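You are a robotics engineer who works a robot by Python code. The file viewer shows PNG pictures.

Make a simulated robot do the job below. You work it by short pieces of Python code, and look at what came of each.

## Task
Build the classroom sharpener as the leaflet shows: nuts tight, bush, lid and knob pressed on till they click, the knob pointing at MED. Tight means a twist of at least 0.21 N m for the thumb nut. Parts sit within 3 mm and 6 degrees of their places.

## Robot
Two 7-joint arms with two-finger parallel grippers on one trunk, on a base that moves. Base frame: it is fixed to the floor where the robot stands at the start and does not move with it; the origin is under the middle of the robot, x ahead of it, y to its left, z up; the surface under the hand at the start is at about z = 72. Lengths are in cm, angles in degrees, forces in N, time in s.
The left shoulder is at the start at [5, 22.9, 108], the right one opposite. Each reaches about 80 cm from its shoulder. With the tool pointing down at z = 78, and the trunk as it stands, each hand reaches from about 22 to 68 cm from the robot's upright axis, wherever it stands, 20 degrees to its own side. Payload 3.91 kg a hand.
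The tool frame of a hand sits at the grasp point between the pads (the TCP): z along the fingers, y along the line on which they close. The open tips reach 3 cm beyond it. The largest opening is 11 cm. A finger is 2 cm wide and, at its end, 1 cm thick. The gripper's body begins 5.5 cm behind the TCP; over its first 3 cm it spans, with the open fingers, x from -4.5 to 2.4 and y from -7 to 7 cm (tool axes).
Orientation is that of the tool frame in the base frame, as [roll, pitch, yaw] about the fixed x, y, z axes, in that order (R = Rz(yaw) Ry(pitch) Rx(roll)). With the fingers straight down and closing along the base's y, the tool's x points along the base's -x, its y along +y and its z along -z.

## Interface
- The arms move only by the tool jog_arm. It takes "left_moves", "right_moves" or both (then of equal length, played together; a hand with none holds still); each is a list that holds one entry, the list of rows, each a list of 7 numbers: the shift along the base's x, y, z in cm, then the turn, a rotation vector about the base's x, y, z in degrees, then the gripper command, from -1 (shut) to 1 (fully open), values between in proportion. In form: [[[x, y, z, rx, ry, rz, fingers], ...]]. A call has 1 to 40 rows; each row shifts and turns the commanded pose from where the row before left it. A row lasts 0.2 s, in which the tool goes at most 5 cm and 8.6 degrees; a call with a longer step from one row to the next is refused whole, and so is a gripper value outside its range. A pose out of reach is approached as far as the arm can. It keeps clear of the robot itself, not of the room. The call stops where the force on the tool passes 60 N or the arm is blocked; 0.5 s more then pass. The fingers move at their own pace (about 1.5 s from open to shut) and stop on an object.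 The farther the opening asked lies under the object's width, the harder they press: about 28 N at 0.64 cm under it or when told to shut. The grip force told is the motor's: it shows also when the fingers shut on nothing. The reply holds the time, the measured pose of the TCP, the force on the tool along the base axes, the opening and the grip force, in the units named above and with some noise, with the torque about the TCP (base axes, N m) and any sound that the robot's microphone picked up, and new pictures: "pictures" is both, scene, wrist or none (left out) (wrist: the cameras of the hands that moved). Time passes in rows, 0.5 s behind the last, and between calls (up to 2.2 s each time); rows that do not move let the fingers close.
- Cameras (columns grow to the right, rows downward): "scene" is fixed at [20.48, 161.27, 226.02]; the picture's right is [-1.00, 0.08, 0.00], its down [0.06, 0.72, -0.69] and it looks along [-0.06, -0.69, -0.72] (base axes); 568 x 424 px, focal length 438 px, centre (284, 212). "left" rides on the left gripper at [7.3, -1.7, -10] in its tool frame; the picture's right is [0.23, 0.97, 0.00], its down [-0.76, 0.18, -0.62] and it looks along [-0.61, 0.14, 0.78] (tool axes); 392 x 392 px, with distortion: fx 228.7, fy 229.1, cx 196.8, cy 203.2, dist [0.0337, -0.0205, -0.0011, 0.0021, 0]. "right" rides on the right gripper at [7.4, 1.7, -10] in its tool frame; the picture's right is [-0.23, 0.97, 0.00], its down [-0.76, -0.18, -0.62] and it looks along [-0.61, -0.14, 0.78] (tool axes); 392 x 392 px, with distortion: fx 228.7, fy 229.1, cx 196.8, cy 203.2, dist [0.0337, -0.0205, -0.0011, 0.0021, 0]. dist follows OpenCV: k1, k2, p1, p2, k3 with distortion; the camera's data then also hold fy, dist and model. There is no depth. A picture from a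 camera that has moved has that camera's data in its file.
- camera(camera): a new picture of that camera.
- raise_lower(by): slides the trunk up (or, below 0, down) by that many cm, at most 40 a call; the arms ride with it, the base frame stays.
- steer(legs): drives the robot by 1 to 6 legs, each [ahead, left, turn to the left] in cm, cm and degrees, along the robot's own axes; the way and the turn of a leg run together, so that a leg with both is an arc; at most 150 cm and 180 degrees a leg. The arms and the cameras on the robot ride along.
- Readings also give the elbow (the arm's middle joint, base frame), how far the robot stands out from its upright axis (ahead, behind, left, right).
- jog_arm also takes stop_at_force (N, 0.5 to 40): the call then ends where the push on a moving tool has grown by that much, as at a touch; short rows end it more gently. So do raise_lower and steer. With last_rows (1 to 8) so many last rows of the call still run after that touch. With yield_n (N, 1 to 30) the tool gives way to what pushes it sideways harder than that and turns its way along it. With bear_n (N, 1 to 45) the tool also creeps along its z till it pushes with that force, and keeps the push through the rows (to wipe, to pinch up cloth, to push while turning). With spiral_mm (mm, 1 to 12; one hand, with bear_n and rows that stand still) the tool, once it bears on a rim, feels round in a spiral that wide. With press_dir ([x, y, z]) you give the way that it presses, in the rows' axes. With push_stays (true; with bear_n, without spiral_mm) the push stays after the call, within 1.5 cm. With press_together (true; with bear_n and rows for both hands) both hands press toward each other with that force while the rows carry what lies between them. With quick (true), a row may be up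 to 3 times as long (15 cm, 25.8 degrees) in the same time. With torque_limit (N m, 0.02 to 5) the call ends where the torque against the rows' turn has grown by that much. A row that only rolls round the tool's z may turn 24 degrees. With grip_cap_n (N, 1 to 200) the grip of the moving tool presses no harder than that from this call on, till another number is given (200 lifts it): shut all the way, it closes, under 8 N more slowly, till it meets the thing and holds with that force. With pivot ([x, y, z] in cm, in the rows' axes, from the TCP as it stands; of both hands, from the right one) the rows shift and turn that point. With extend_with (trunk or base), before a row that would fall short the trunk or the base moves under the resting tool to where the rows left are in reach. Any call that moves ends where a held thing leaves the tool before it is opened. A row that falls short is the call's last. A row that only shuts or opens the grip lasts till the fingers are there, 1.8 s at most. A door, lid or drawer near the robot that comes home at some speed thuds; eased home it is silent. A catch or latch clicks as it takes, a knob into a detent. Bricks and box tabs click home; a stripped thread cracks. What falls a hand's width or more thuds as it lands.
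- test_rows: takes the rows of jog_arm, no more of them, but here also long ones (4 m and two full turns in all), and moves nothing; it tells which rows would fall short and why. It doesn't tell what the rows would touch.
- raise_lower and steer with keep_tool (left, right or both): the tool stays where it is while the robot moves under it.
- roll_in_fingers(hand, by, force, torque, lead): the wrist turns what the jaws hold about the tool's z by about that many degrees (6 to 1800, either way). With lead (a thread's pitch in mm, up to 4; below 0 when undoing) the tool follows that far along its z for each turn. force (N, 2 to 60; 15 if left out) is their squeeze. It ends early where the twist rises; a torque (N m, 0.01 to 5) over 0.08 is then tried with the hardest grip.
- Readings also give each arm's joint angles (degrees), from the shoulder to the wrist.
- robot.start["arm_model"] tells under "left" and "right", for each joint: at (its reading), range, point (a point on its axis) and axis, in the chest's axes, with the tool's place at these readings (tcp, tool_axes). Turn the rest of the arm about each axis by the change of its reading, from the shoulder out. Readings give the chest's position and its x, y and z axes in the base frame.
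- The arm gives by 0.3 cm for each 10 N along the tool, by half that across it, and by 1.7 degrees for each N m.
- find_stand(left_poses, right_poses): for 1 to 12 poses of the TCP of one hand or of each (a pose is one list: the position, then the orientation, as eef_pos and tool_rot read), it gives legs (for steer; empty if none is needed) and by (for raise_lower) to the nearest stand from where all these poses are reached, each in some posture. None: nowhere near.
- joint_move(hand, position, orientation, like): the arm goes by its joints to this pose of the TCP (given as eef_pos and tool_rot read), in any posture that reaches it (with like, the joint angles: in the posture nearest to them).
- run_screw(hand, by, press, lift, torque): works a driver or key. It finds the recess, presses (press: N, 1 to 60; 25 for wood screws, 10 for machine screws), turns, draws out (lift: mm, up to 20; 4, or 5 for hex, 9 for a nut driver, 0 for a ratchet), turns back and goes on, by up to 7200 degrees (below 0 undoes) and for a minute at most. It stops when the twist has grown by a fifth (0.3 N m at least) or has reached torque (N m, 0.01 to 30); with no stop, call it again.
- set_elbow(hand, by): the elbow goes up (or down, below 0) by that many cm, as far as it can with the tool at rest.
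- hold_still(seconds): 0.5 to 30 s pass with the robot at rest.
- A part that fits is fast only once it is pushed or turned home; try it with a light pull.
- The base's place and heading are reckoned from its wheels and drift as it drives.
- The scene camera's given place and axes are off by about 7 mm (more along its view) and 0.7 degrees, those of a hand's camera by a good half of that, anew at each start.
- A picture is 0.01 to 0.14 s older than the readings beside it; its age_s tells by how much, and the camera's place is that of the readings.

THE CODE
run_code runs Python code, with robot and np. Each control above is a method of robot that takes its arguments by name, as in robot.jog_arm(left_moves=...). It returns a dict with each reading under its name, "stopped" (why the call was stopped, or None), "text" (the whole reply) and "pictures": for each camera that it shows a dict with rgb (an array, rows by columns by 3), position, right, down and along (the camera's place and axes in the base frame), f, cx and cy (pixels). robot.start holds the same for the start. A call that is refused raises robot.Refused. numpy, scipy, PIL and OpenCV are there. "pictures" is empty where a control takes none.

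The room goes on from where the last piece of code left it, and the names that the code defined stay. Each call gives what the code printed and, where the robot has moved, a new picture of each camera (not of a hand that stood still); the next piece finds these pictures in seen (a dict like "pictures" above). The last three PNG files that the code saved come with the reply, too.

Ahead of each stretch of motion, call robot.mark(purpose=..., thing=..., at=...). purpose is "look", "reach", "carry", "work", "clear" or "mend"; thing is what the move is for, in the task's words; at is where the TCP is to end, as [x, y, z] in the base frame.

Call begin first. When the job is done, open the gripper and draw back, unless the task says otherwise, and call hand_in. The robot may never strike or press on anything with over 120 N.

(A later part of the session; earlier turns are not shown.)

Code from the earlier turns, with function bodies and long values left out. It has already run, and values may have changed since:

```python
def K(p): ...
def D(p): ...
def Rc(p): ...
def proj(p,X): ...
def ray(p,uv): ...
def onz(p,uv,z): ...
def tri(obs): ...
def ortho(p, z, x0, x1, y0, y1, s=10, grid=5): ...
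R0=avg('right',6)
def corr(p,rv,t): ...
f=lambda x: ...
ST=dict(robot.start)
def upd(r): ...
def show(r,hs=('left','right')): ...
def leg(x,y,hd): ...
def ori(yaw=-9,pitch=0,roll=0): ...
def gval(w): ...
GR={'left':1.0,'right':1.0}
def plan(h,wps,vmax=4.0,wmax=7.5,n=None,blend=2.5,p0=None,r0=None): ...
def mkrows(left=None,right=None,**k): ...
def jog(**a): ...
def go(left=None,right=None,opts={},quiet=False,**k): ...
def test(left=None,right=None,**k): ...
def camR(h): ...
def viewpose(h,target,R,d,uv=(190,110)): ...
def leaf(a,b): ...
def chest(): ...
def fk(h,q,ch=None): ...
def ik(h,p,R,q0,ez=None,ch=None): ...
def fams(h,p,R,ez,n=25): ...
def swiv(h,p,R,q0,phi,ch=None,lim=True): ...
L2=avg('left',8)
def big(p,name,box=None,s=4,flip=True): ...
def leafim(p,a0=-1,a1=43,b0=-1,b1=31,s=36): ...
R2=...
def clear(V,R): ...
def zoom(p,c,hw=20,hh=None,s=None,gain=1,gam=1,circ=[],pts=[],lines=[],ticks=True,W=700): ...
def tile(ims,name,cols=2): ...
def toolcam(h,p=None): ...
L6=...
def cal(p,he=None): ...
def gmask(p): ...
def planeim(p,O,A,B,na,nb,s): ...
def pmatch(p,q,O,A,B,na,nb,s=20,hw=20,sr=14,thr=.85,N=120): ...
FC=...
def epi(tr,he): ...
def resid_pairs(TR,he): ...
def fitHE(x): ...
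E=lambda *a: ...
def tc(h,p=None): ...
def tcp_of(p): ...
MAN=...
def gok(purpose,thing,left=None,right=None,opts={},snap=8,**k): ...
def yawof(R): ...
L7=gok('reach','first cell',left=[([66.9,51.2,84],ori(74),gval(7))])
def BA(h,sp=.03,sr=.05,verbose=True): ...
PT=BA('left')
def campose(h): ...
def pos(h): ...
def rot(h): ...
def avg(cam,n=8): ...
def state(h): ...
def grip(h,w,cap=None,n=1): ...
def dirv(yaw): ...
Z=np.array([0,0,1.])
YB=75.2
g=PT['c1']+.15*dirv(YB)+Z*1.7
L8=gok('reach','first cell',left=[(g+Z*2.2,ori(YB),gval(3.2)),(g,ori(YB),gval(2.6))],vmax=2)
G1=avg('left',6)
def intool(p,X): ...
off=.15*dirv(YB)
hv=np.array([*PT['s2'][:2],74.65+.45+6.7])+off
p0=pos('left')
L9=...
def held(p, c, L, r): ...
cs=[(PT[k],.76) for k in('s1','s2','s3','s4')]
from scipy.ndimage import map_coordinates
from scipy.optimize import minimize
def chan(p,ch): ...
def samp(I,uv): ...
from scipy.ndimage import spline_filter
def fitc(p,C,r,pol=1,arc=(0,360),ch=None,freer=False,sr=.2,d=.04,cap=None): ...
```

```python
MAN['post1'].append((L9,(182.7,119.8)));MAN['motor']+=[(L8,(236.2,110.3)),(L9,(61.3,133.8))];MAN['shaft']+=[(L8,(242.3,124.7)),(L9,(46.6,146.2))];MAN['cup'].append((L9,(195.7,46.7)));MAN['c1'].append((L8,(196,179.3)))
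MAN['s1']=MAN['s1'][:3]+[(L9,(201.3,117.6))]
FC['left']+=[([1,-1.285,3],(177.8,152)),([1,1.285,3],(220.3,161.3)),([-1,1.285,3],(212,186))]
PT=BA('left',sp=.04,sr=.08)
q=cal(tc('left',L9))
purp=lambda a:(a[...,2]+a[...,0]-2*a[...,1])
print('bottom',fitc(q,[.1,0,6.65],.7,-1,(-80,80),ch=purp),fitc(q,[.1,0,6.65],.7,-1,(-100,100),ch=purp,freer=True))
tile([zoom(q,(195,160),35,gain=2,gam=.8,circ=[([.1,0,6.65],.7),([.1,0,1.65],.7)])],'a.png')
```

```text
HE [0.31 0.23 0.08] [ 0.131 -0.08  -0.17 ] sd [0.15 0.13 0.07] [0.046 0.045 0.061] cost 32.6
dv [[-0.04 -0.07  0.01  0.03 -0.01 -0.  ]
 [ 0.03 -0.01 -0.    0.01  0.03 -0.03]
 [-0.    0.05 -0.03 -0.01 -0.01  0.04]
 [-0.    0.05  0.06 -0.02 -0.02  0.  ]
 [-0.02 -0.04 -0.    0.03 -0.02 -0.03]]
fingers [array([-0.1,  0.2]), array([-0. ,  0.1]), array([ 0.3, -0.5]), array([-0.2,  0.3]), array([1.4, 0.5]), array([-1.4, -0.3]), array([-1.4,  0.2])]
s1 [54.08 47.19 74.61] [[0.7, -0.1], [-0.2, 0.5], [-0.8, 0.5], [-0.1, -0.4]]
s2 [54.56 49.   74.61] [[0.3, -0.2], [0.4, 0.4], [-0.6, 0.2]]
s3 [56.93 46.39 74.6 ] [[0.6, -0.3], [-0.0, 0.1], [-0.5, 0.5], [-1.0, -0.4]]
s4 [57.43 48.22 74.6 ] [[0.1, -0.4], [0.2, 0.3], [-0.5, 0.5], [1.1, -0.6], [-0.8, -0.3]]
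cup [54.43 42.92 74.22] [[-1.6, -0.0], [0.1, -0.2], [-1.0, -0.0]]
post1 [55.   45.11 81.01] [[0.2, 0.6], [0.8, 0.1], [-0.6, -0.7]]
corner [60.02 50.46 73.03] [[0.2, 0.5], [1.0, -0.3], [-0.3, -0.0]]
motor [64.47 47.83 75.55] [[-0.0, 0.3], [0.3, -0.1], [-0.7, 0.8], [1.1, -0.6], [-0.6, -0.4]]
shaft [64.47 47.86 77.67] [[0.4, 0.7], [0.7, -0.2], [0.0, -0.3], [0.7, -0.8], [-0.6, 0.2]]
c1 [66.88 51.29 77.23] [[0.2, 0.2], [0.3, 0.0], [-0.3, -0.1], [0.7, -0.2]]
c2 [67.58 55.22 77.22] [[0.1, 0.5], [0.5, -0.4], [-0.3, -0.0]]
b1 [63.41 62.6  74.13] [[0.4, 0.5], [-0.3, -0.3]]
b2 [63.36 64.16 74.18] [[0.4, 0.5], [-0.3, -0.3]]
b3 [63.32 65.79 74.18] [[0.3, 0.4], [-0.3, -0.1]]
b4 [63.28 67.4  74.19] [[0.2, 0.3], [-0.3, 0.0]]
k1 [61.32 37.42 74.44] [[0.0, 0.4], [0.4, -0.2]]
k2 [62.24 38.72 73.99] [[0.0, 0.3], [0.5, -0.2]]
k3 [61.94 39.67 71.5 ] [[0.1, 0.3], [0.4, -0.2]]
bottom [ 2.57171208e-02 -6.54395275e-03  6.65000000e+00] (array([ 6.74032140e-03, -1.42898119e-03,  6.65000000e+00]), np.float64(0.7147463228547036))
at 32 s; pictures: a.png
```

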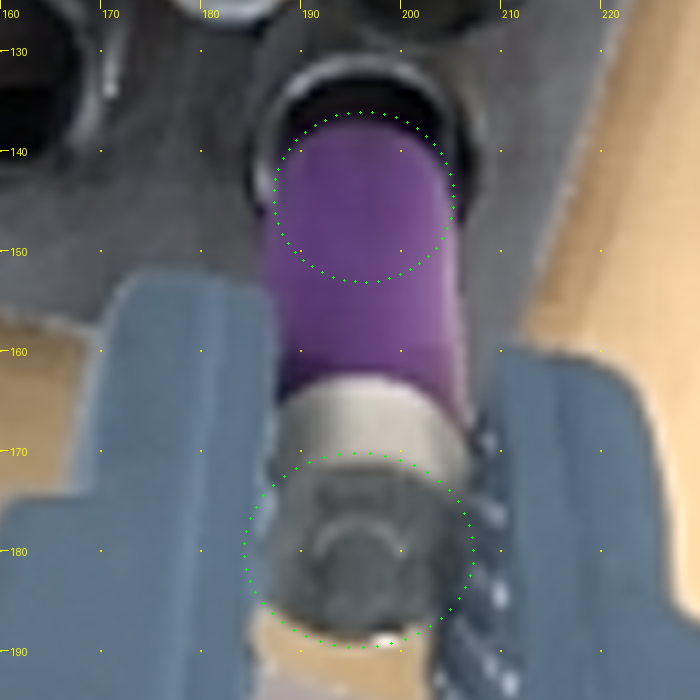

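```python
def tw(p,c): return p['tp']+p['tR'].apply(np.array(c,float))
q=cal(L9)
s2=fitc(q,PT['s2'],.73,1,(160,350));b=tw(L9,[.05,0,6.65]);print(s2,b,PT['s2'])
offs=np.mean([fitc(q,PT[k],.73,1,a)-PT[k] for k,a in(('s4',(0,360)),('s3',(200,460)),('s2',(160,350)))],0);print(offs)
d=PT['s2']+offs-b;d[2]=0;print(d)
def rowsrel(h,steps,g=None):
    g=GR[h] if g is None else g
    return {h+'_moves':[[[*map(float,(list(s)+[0,0,0])[:6]),float(s[6]) if len(s)>6 else g] for s in steps]]}
def rel(h,steps,g=None,**o):
    r=jog(**rowsrel(h,steps,g),**o);show(r,[h]);state(h);return r
robot.mark(purpose='carry',thing='first cell',at=(pos('left')+d-Z*2.2).tolist())
r=rel('left',[d-Z*.15]+[-Z*.25]*3+[-Z*.4]*3+[-Z*.2]*2,stop_at_force=4)
```

```text
[54.5283578  49.04010546 74.60965479] [54.49297583 49.12730907 75.22455424] [54.55666782 48.99619159 74.60965479]
[-0.04894485  0.03103444  0.        ]
[ 0.01474714 -0.10008304  0.        ]
t=34.8 stopped=stopped in row 9 (left hand): the force on the tool changed by as much as was asked; the commanded pose now lies on the row's line, as far along as the tool got
 left: p=[54.54, 49.04, 79.61] rot=[-179.7, 0.1, -104.5] F=[0.5, 0.2, 0.2] T=[0.0, 0.02, -0.02] w=1.29 g=19.0 q=[83.2, 50.3, -101.6, 125.6, -103.7, 79.0, -18.3]
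 left joints allow a turn about the tool's z of: [150.0, -190.0]
 stopped in row 9 (left hand): the force on the tool changed by as much as was asked; the commanded pose now lies on the row's line, as far along as the tool got
 cam-tcp left [54.54 49.1  79.56] tilt [0.27 0.17] yaw 75.41
at 35 s; pictures: scene, left
```

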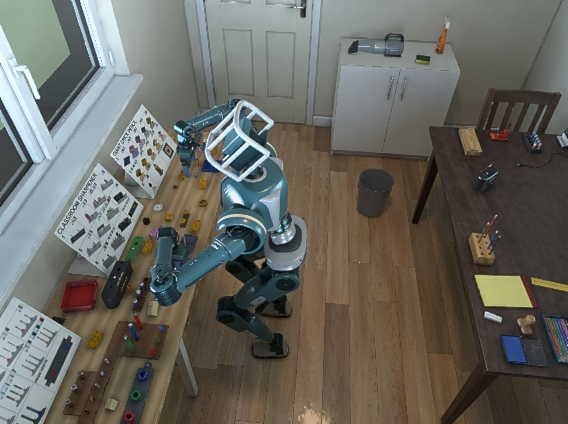

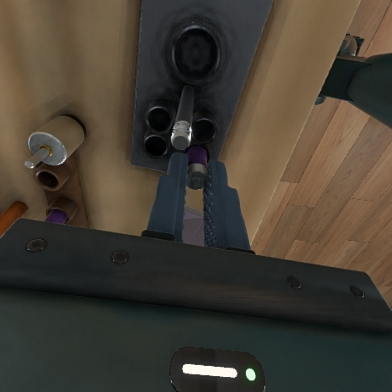

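```python
def fetch_cell(c,name,ztrav):
    robot.mark(purpose='clear',thing='cell',at=(pos('left')+Z*2).tolist())
    jog(**rowsrel('left',[[0,0,0]],gval(1.85)))
    p0=pos('left');g=np.array([c[0],c[1],78.92])+.15*dirv(YB)
    a=np.array([*p0[:2],ztrav]);b=np.array([*g[:2],ztrav-.3])
    p=gok('reach',name,left=[(a,ori(YB),gval(1.85)),(b,ori(YB),gval(2.8)),(g,ori(YB),gval(2.6))],vmax=3,blend=1.0,snap=4)
    grip('left',0,cap=20);return p
def carry_cell(s,name,lift):
    p0=pos('left');hv=np.array([*s[:2],74.6+.5+6.65])+.08*dirv(YB)
    a=p0+Z*lift
    wp=[(a,ori(YB)),(np.array([*hv[:2],a[2]]),ori(YB)),(hv,ori(YB))] if lift>5 else [(a,ori(YB)),(hv+Z*.9+(p0-hv)*[.15,.15,0],ori(YB)),(hv,ori(YB))]
    return gok('carry',name,left=wp,vmax=3,blend=1.0)
def meas_cell(p,k,others):
    qt=cal(tc('left',p));b=fitc(qt,[.05,0,6.65],.71,-1,(-80,80),ch=purp);q=cal(p)
    o=[fitc(q,PT[kk],.73,1,a,sr=.16)-PT[kk] for kk,a in [(k,(170,340))]+others];print('bottom',b.round(3),'socket offs',np.round(o,3))
    offs=np.mean(o,0);d=PT[k]+offs-tw(p,b+[.02,0,0]);d[2]=0;print('d',d.round(3))
    tile([zoom(q,(190,145),45,gain=2,gam=.8,circ=[(PT[kk]+offs,.73) for kk in('s1','s2','s3','s4')]+[(tw(p,b),.71,(255,0,0))])],'a.png')
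    return d
P1=fetch_cell(PT['c2'],'second cell',82)
L10=carry_cell(PT['s4'],'second cell',3.9)
d=meas_cell(L10,'s4',[('s3',(0,360))])
```

```text
t=38.0 stopped=None
 left: p=[67.61, 55.33, 78.89] rot=[-179.7, -0.5, -104.8] F=[0.1, 1.4, -0.2] T=[0.01, -0.04, -0.02] w=2.58 g=0.0 q=[84.6, 51.9, -100.0, 98.9, -95.4, 76.0, -47.7]
 left joints allow a turn about the tool's z of: [120.0, -220.0]
 cam-tcp left [67.47 55.25 78.85] tilt [ 0.09 -0.44] yaw 75.13 | aim [67.61 55.37 78.92]
t=39.0 stopped=None
 left: p=[67.6, 55.32, 78.89] rot=[-179.8, -0.5, -104.8] F=[-0.1, -1.0, 0.3] T=[0.01, 0.03, -0.01] w=1.31 g=18.5 q=[84.6, 51.9, -100.0, 98.9, -95.4, 76.0, -47.7]
 left_mean force: [-0.31, 0.07, 0.11]
 right_mean force: [0.09, -0.16, -0.05]
 left joints allow a turn about the tool's z of: [120.0, -220.0]
t=41.0 stopped=None
 left: p=[57.46, 48.32, 81.82] rot=[179.8, 0.1, -104.8] F=[0.8, 0.3, -0.2] T=[0.0, 0.0, 0.01] w=1.31 g=18.7 q=[85.4, 48.2, -98.9, 119.8, -98.6, 81.0, -23.1]
 left joints allow a turn about the tool's z of: [150.0, -190.0]
 cam-tcp left [57.48 48.24 81.9 ] tilt [-0.18  0.01] yaw 75.31 | aim [57.45 48.3  81.75]
bottom [-0.15   0.013  6.65 ] socket offs [[-0.045 -0.076  0.   ]
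 [-0.046 -0.075  0.   ]]
d [-0.091 -0.221  0.   ]
at 41 s; pictures: scene, left, a.png
```

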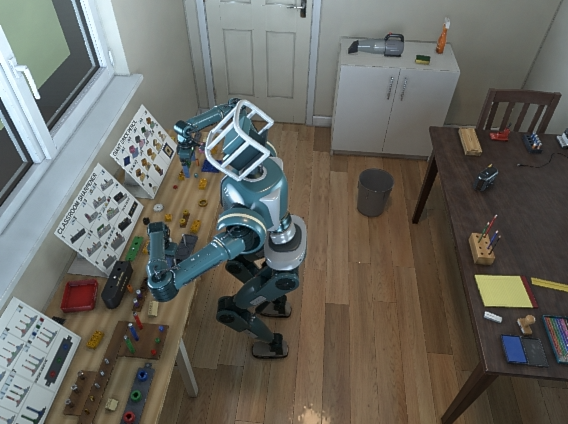

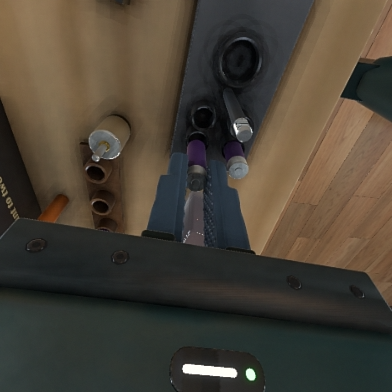

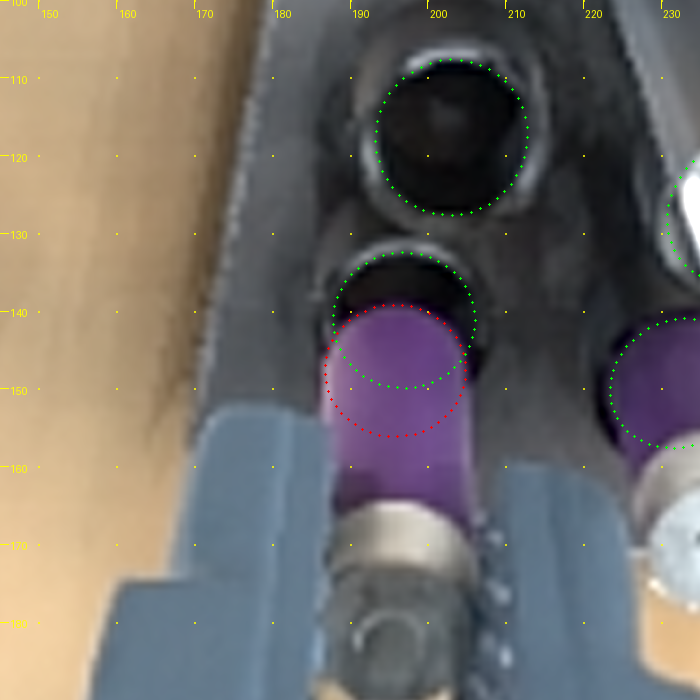

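```python
def insert_cell(d,name):
    p0=pos('left');robot.mark(purpose='carry',thing=name,at=[*(p0+d)[:2].tolist(),79.56])
    rem=p0[2]-79.5-.15-.75
    r=rel('left',[d-Z*.15]+[-Z*.25]*3+[-Z*(rem-.3)/3]*3+[-Z*.17]*3,stop_at_force=4)
    return pos('left')[2]<79.8
ok=insert_cell(d,'second cell')
if ok:
    P2=fetch_cell(np.array([68.28,59.15,77.2])+.15*dirv(YB),'third cell',82)
    L11=carry_cell(PT['s1'],'third cell',6.6)
    d=meas_cell(L11,'s1',[])
```

```text
t=43.6 stopped=stopped in row 10 (left hand): the force on the tool changed by as much as was asked; the commanded pose now lies on the row's line, as far along as the tool got
 left: p=[57.41, 48.08, 79.6] rot=[179.7, 0.1, -104.8] F=[-0.2, 0.2, 0.6] T=[-0.03, 0.03, 0.01] w=1.31 g=18.4 q=[84.1, 47.2, -101.5, 118.5, -101.0, 78.2, -22.7]
 left joints allow a turn about the tool's z of: [150.0, -200.0]
 stopped in row 10 (left hand): the force on the tool changed by as much as was asked; the commanded pose now lies on the row's line, as far along as the tool got
 cam-tcp left [57.45 48.16 79.64] tilt [-0.21  0.12] yaw 75.17
t=46.8 stopped=None
 left: p=[68.42, 59.39, 78.93] rot=[-179.8, 0.3, -104.7] F=[0.3, -0.2, 0.3] T=[0.02, 0.03, -0.01] w=2.61 g=0.1 q=[83.7, 56.5, -99.8, 97.4, -96.0, 75.4, -53.6]
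 left joints allow a turn about the tool's z of: [110.0, -220.0]
 cam-tcp left [68.31 59.38 79.  ] tilt [0.45 0.18] yaw 75.14 | aim [68.36 59.44 78.92]
t=47.8 stopped=None
 left: p=[68.42, 59.39, 78.92] rot=[-179.8, 0.3, -104.7] F=[0.0, -0.5, -0.4] T=[-0.02, 0.0, -0.01] w=1.3 g=18.8 q=[83.7, 56.5, -99.8, 97.4, -96.0, 75.4, -53.6]
 left_mean force: [0.21, -0.02, 0.12]
 right_mean force: [0.25, -0.1, 0.18]
 left joints allow a turn about the tool's z of: [110.0, -220.0]
t=50.7 stopped=None
 left: p=[54.14, 47.46, 81.68] rot=[179.8, -0.2, -104.8] F=[0.6, 0.4, -0.5] T=[0.0, -0.01, 0.01] w=1.3 g=19.0 q=[84.9, 47.5, -99.7, 125.9, -100.5, 81.0, -16.1]
 left joints allow a turn about the tool's z of: [150.0, -190.0]
 cam-tcp left [54.17 47.28 81.65] tilt [-0.24 -0.18] yaw 75.23 | aim [54.1  47.26 81.75]
bottom [ 0.242 -0.009  6.65 ] socket offs [[ 0.025 -0.111  0.   ]]
d [0.019 0.07  0.   ]
at 51 s; pictures: scene, left, a.png
```

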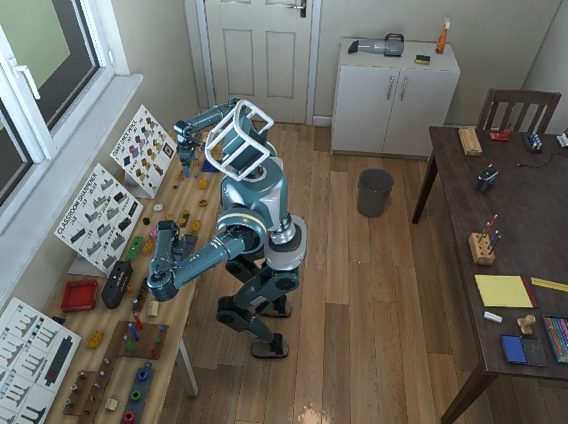

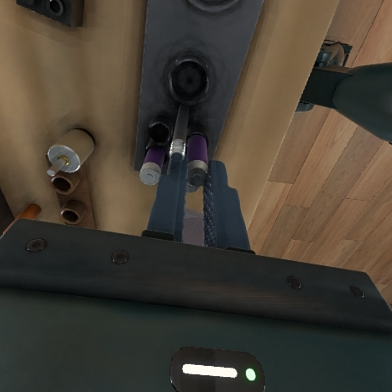

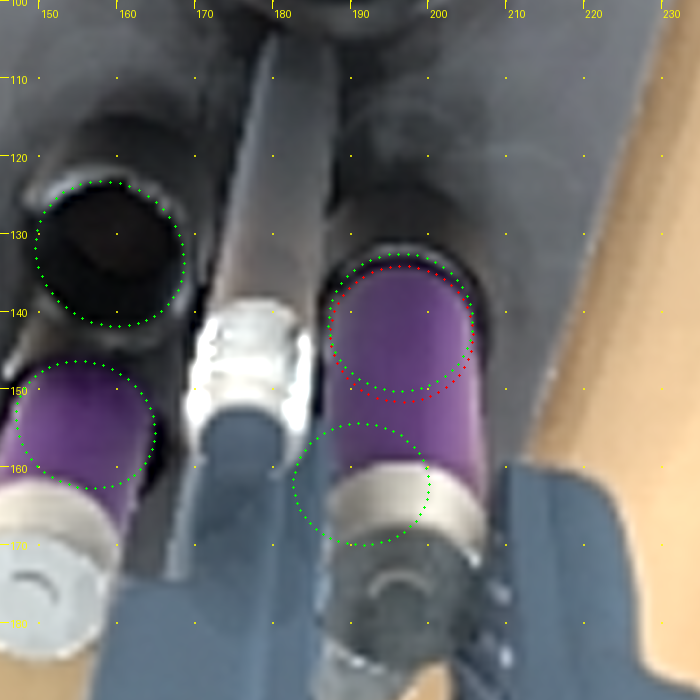

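```python
ok=insert_cell(d,'third cell')
if ok:
    P3=fetch_cell(np.array([68.98,63.08,77.2])+.12*dirv(YB),'fourth cell',82)
    L12=carry_cell(PT['s3'],'fourth cell',6.6)
    d=meas_cell(L12,'s3',[])
    big(P3,'b.png',(0,0,392,260))
```

```text
t=53.1 stopped=stopped in row 10 (left hand): the force on the tool changed by as much as was asked; the commanded pose now lies on the row's line, as far along as the tool got
 left: p=[54.2, 47.45, 79.63] rot=[179.8, -0.2, -104.8] F=[0.2, -0.1, 0.9] T=[-0.01, -0.01, 0.0] w=1.3 g=19.2 q=[83.9, 47.0, -102.5, 124.8, -103.0, 78.5, -16.1]
 left joints allow a turn about the tool's z of: [150.0, -190.0]
 stopped in row 10 (left hand): the force on the tool changed by as much as was asked; the commanded pose now lies on the row's line, as far along as the tool got
 cam-tcp left [54.18 47.56 79.65] tilt [-0.19 -0.07] yaw 75.17
t=56.3 stopped=None
 left: p=[69.03, 63.26, 78.93] rot=[179.9, -0.1, -104.8] F=[-0.7, 0.1, -0.4] T=[-0.02, 0.01, 0.02] w=2.57 g=0.0 q=[85.3, 60.3, -101.4, 95.0, -93.6, 74.9, -60.3]
 left joints allow a turn about the tool's z of: [110.0, -230.0]
 cam-tcp left [68.84 63.26 78.9 ] tilt [-0.26 -0.04] yaw 75.16 | aim [69.05 63.34 78.92]
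t=57.3 stopped=None
 left: p=[69.05, 63.24, 78.93] rot=[179.9, -0.1, -104.8] F=[-0.3, 0.0, 1.0] T=[-0.02, -0.03, 0.01] w=1.29 g=18.9 q=[85.3, 60.3, -101.4, 95.0, -93.7, 74.9, -60.2]
 left_mean force: [0.28, 0.0, 0.09]
 right_mean force: [0.1, 0.12, 0.11]
 left joints allow a turn about the tool's z of: [110.0, -230.0]
t=60.3 stopped=None
 left: p=[57.12, 46.5, 81.77] rot=[179.9, -0.1, -104.8] F=[0.6, -0.1, -0.5] T=[-0.03, 0.01, 0.04] w=1.29 g=18.3 q=[85.9, 44.8, -99.9, 119.3, -98.8, 80.3, -20.2]
 left joints allow a turn about the tool's z of: [150.0, -190.0]
 cam-tcp left [57.04 46.47 81.63] tilt [-0.15 -0.03] yaw 75.22 | aim [56.95 46.47 81.75]
bottom [ 0.03  -0.007  6.65 ] socket offs [[-0.024 -0.102  0.   ]]
d [-0.107 -0.123  0.   ]
at 60 s; pictures: scene, left, a.png, b.png
```

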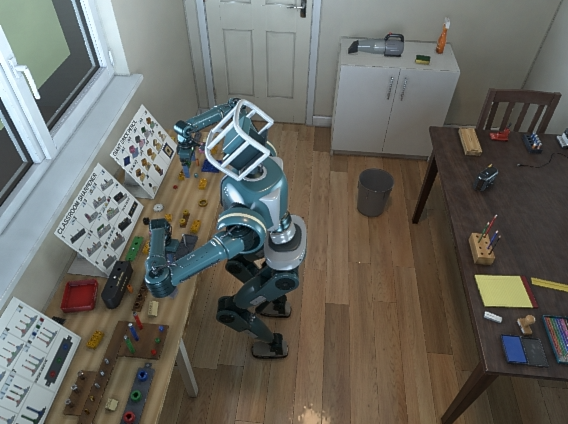

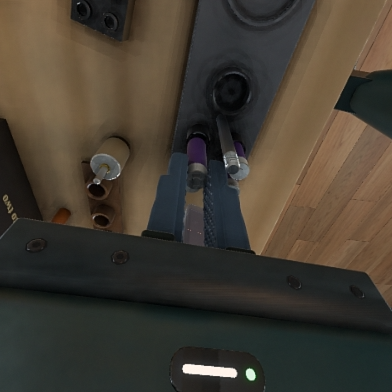

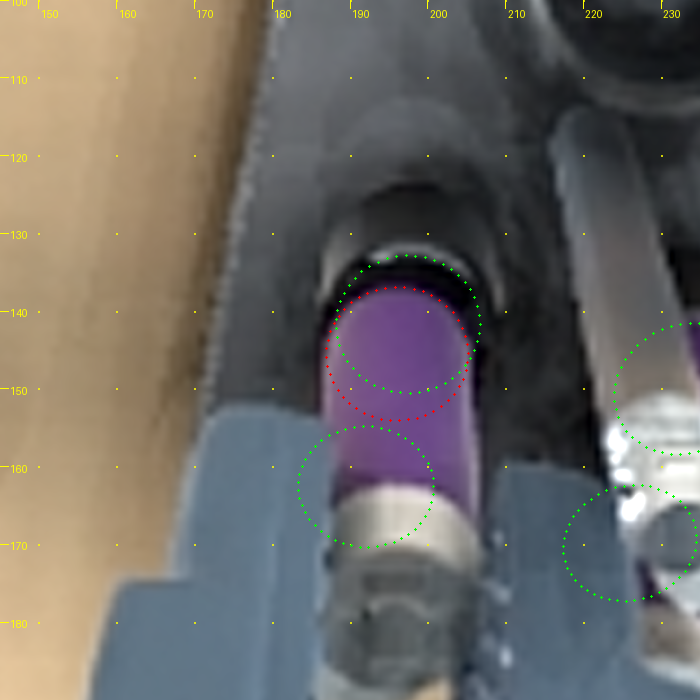

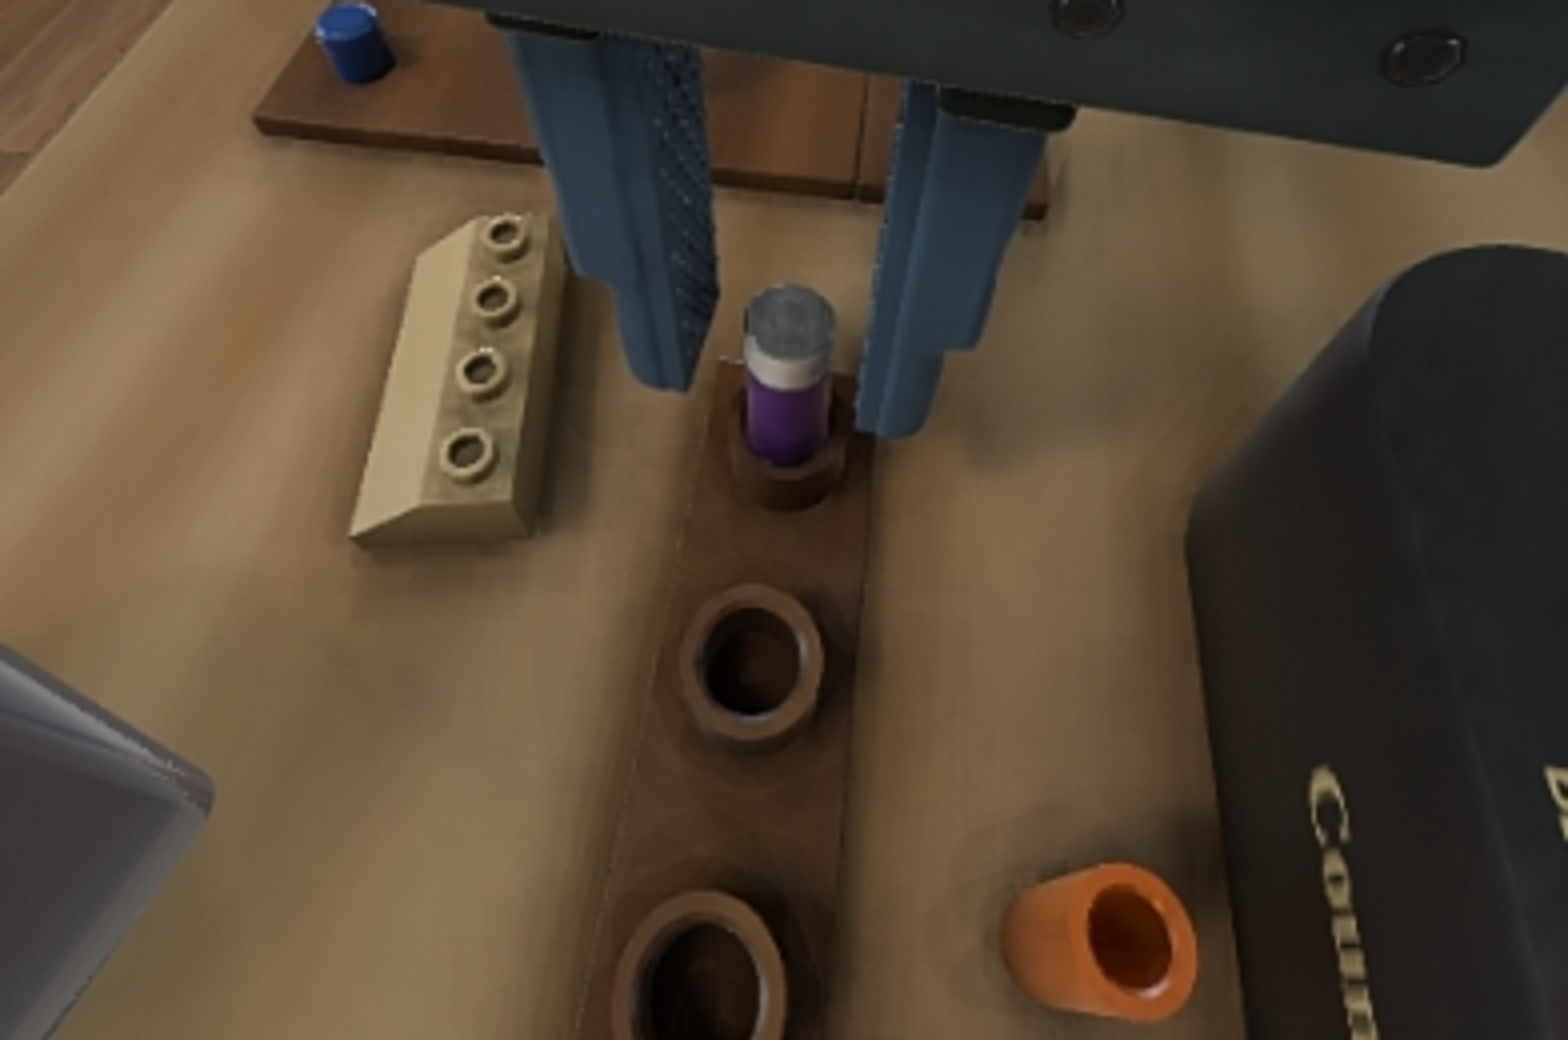

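```python
LOG=[]
_jog=robot.jog_arm
def jog(**a):
    r=upd(robot.jog_arm(**a))
    for h in('left','right'):
        if h+'_moves' in a:
            GR[h]=a[h+'_moves'][0][-1][6]
            LOG.append((h,np.array(a[h+'_moves'][0])[:,:3].sum(0),r['stopped'],np.array(r[h+'_eef_pos']),campose(h)[0],fk(h,r[h+'_joint angles'])[0]))
    return r
LOG.append(('left',np.zeros(3),None,np.array(ST['left_eef_pos']),pos('left'),fk('left',ST['left_joint angles'])[0]))
ok=insert_cell(d,'fourth cell');L13=avg('left',8)
for l in LOG: print([np.round(x,2) for x in(l[1],l[3],l[4],l[5])])
U=dirv(-15);V=dirv(75)
PT['cup']=np.array([54.43,42.92,74.2])
tile([zoom(cal(L6),(95,112),40,gain=3,gam=.8),zoom(cal(L2),(122,110),30,gain=3,gam=.8),zoom(cal(L12),(232,90),30,gain=3,gam=.8,circ=[(PT['cup'],1.26)]),zoom(cal(L11),(189,78),30,gain=3,gam=.8,circ=[(PT['cup'],1.26)])],'a.png')
tile([zoom(cal(R2),(204,58),30),zoom(cal(R0),(285,34),30),zoom(cal(R0),(28,183),20),zoom(cal(R0),(53,202),20)],'b.png')
```

```text
t=61.9 stopped=stopped in row 5 (left hand): the force on the tool changed by as much as was asked; the commanded pose now lies on the row's line, as far along as the tool got
 left: p=[57.1, 46.36, 81.25] rot=[179.9, -0.1, -104.8] F=[-0.7, 0.6, 0.9] T=[0.0, 0.05, 0.01] w=1.29 g=18.6 q=[85.2, 44.4, -100.1, 119.0, -99.6, 79.9, -19.8]
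 left joints allow a turn about the tool's z of: [150.0, -190.0]
 stopped in row 5 (left hand): the force on the tool changed by as much as was asked; the commanded pose now lies on the row's line, as far along as the tool got
 cam-tcp left [56.94 46.15 81.17] tilt [-0.1  -0.14] yaw 75.32
[array([0., 0., 0.]), array([57.12, 46.5 , 81.77]), array([57.04, 46.47, 81.63]), array([57.05, 46.48, 81.83])]
[array([-0.11, -0.12, -2.34]), array([57.1 , 46.36, 81.25]), array([56.94, 46.15, 81.17]), array([57.02, 46.31, 81.31])]
at 62 s; pictures: scene, left, a.png, b.png
```

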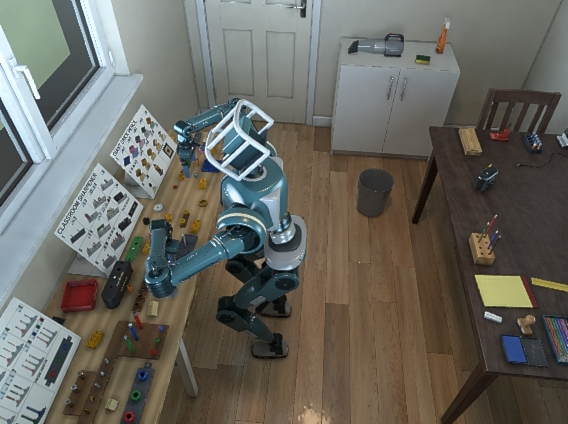

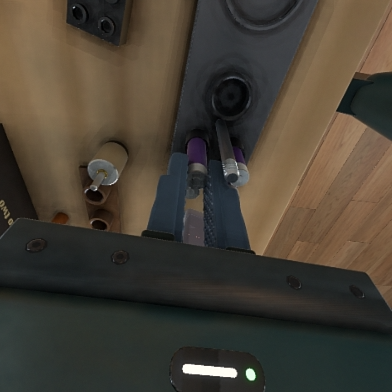

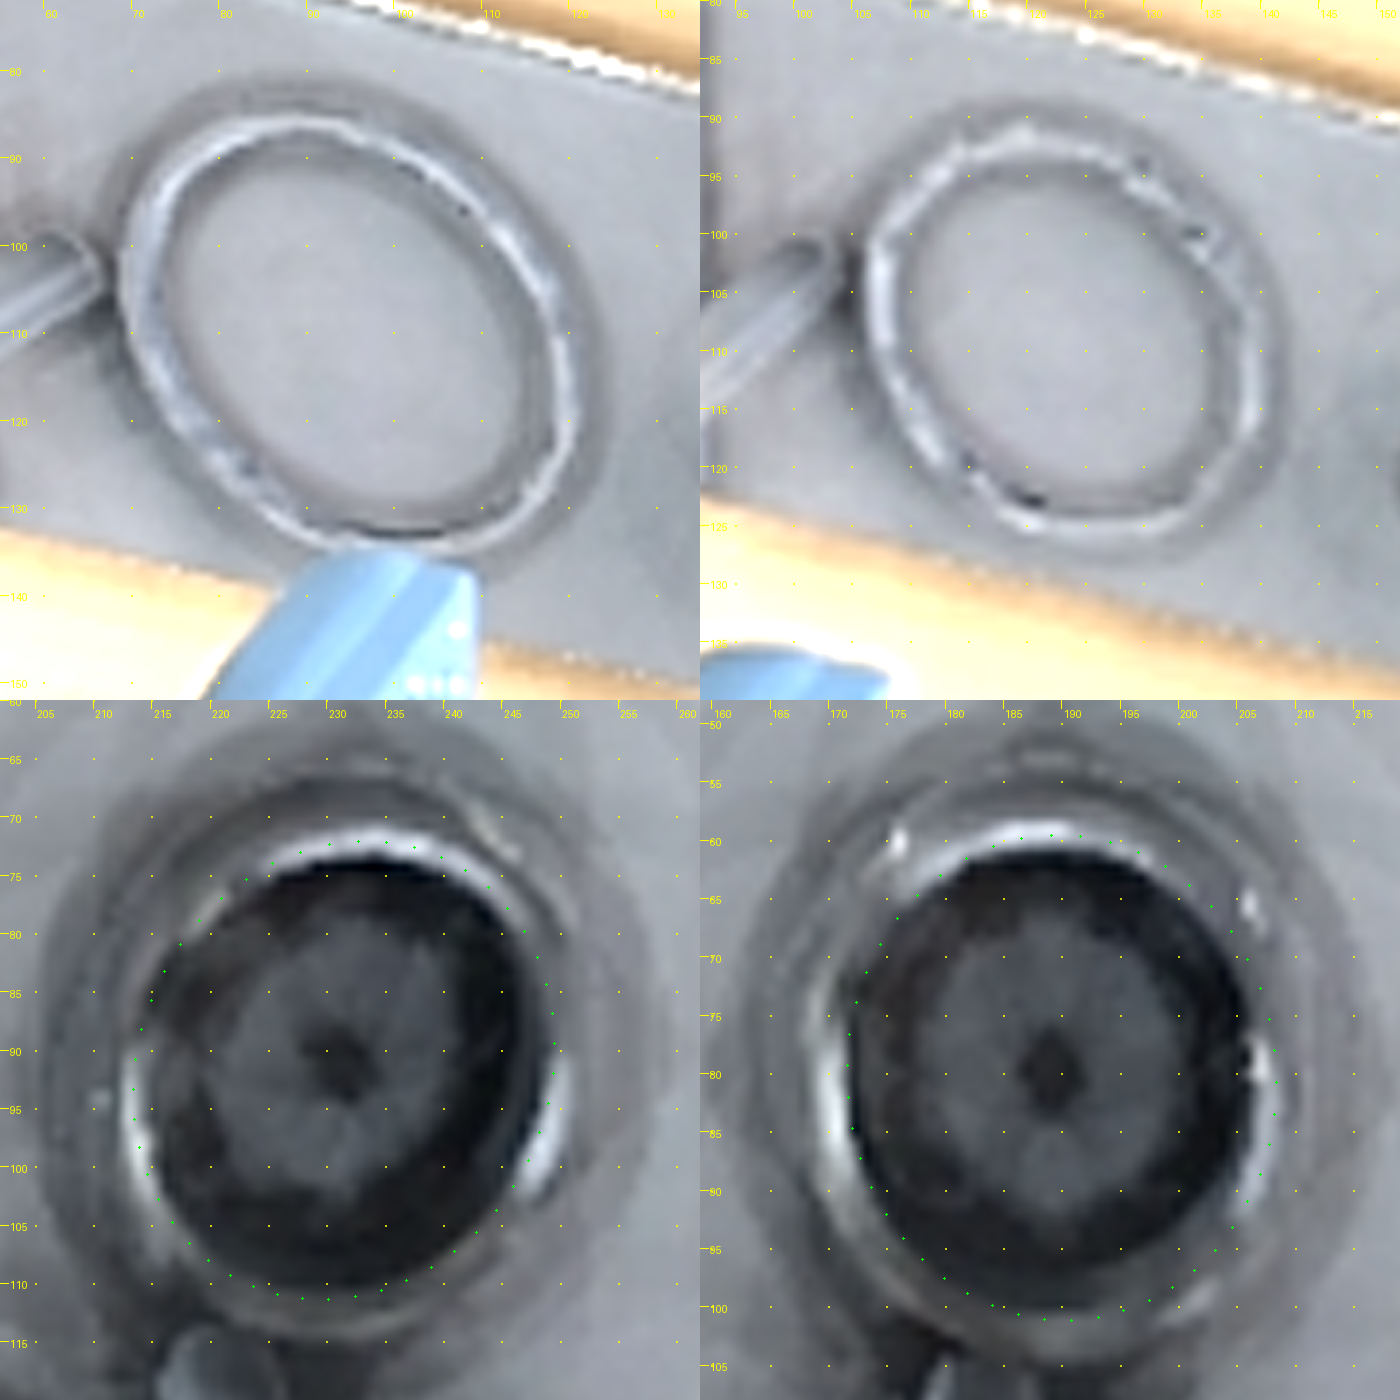

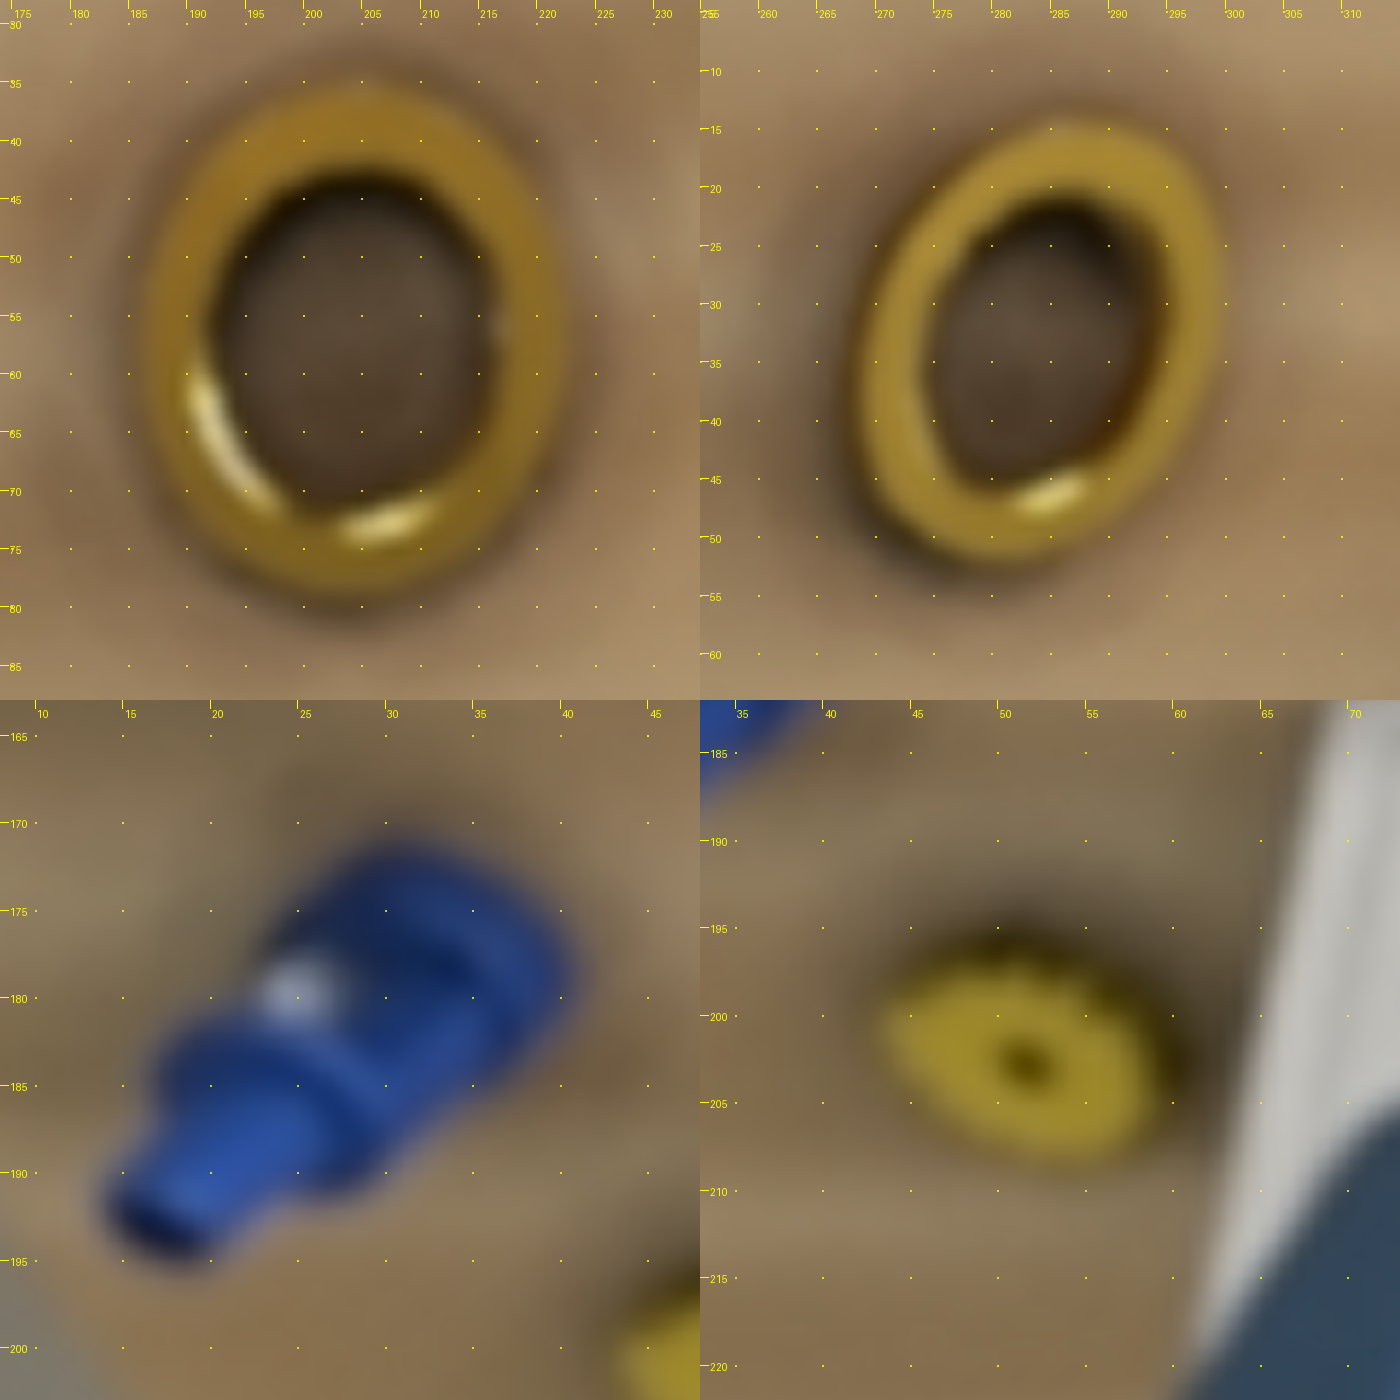

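```python
qt=cal(tc('left',L13));b=fitc(qt,[.05,0,6.65],.71,-1,(-80,80),ch=purp);print(b)
q=cal(L13);tile([zoom(q,(197,145),22,gain=3,gam=.8,ticks=False),zoom(cal(L12),(197,145),22,gain=3,gam=.8,ticks=False),zoom(q,(197,145),22,gain=3,gam=.8,circ=[(tw(L13,b),.71,(255,0,0)),(fitc(q,PT['s3'],.93,0,(160,350)),.93)]),zoom(q,(197,175),22,gain=2,gam=.8)],'a.png')
for p in(L12,L13):
    q=cal(p);print(fitc(q,PT['cup'],1.22,1,(150,360))-PT['cup'],fitc(q,PT['s3'],.73,1,(190,320))-PT['s3'],tw(p,b))
```

```text
[2.55327414e-02 4.68185060e-03 6.65000000e+00]
[0.0131749  0.02347855 0.        ] [-0.02631508 -0.1022323   0.        ] [57.0064183  46.4412928  74.97519026]
[-0.00166592 -0.10804339  0.        ] [-0.22597712 -0.22913134  0.        ] [56.91812865 46.11121604 74.52160333]
at 62 s; pictures: a.png
```

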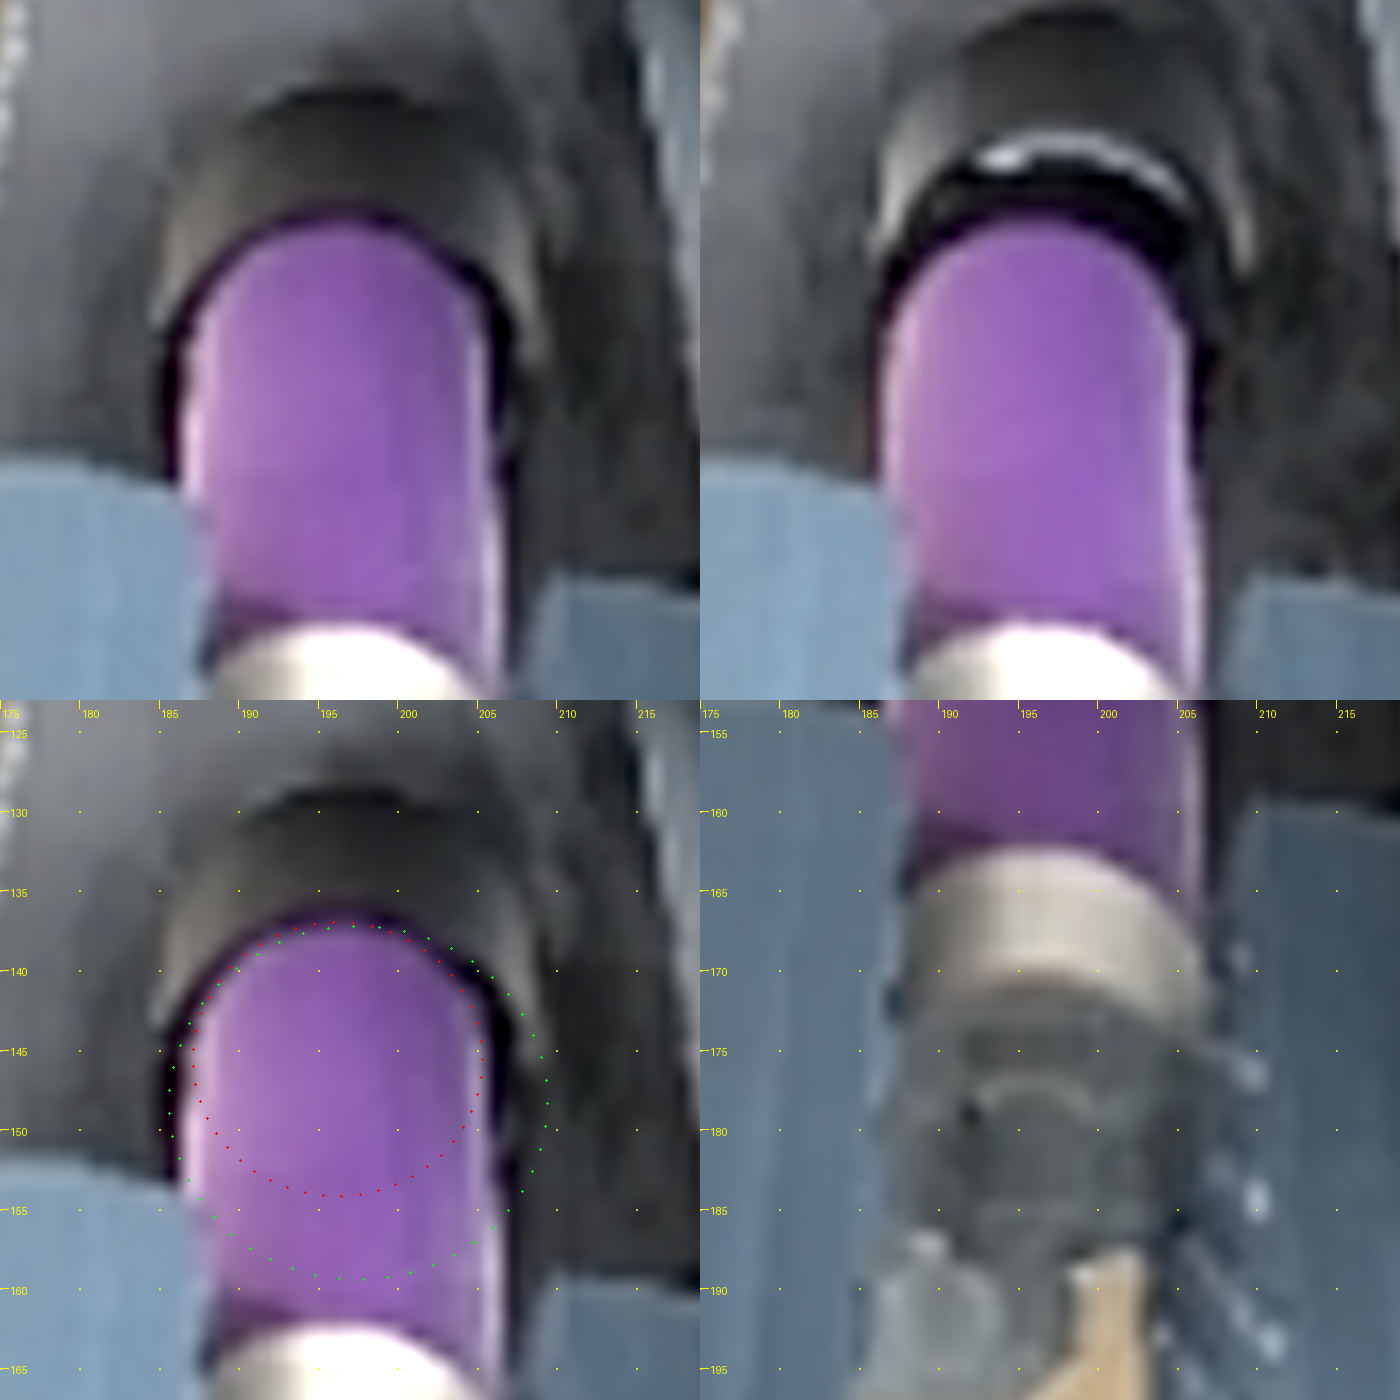

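```python
robot.mark(purpose='carry',thing='fourth cell',at=[57,46.45,79.56])
dd=.15*V-.03*U
r=rel('left',[dd+Z*.1,-Z*.15,-Z*.2,-Z*.4,-Z*.4,-Z*.35,-Z*.17,-Z*.17,-Z*.17],stop_at_force=4)
for l in LOG: print([np.round(x,2) for x in(l[1],l[3],l[4],l[5])])
```

```text
t=64.4 stopped=stopped in row 9 (left hand): the force on the tool changed by as much as was asked; the commanded pose now lies on the row's line, as far along as the tool got
 left: p=[57.0, 46.48, 79.57] rot=[179.9, -0.1, -104.8] F=[-1.6, -0.5, 0.2] T=[0.01, 0.01, 0.0] w=1.29 g=18.8 q=[83.3, 44.3, -101.1, 118.3, -101.8, 78.5, -20.0]
 left joints allow a turn about the tool's z of: [150.0, -190.0]
 stopped in row 9 (left hand): the force on the tool changed by as much as was asked; the commanded pose now lies on the row's line, as far along as the tool got
 cam-tcp left [57.04 46.38 79.54] tilt [-0.11 -0.09] yaw 75.18
[array([0., 0., 0.]), array([57.12, 46.5 , 81.77]), array([57.04, 46.47, 81.63]), array([57.05, 46.48, 81.83])]
[array([-0.11, -0.12, -2.34]), array([57.1 , 46.36, 81.25]), array([56.94, 46.15, 81.17]), array([57.02, 46.31, 81.31])]
[array([ 0.01,  0.15, -1.91]), array([57.  , 46.48, 79.57]), array([57.04, 46.38, 79.54]), array([56.95, 46.47, 79.69])]
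at 64 s; pictures: scene, left
```

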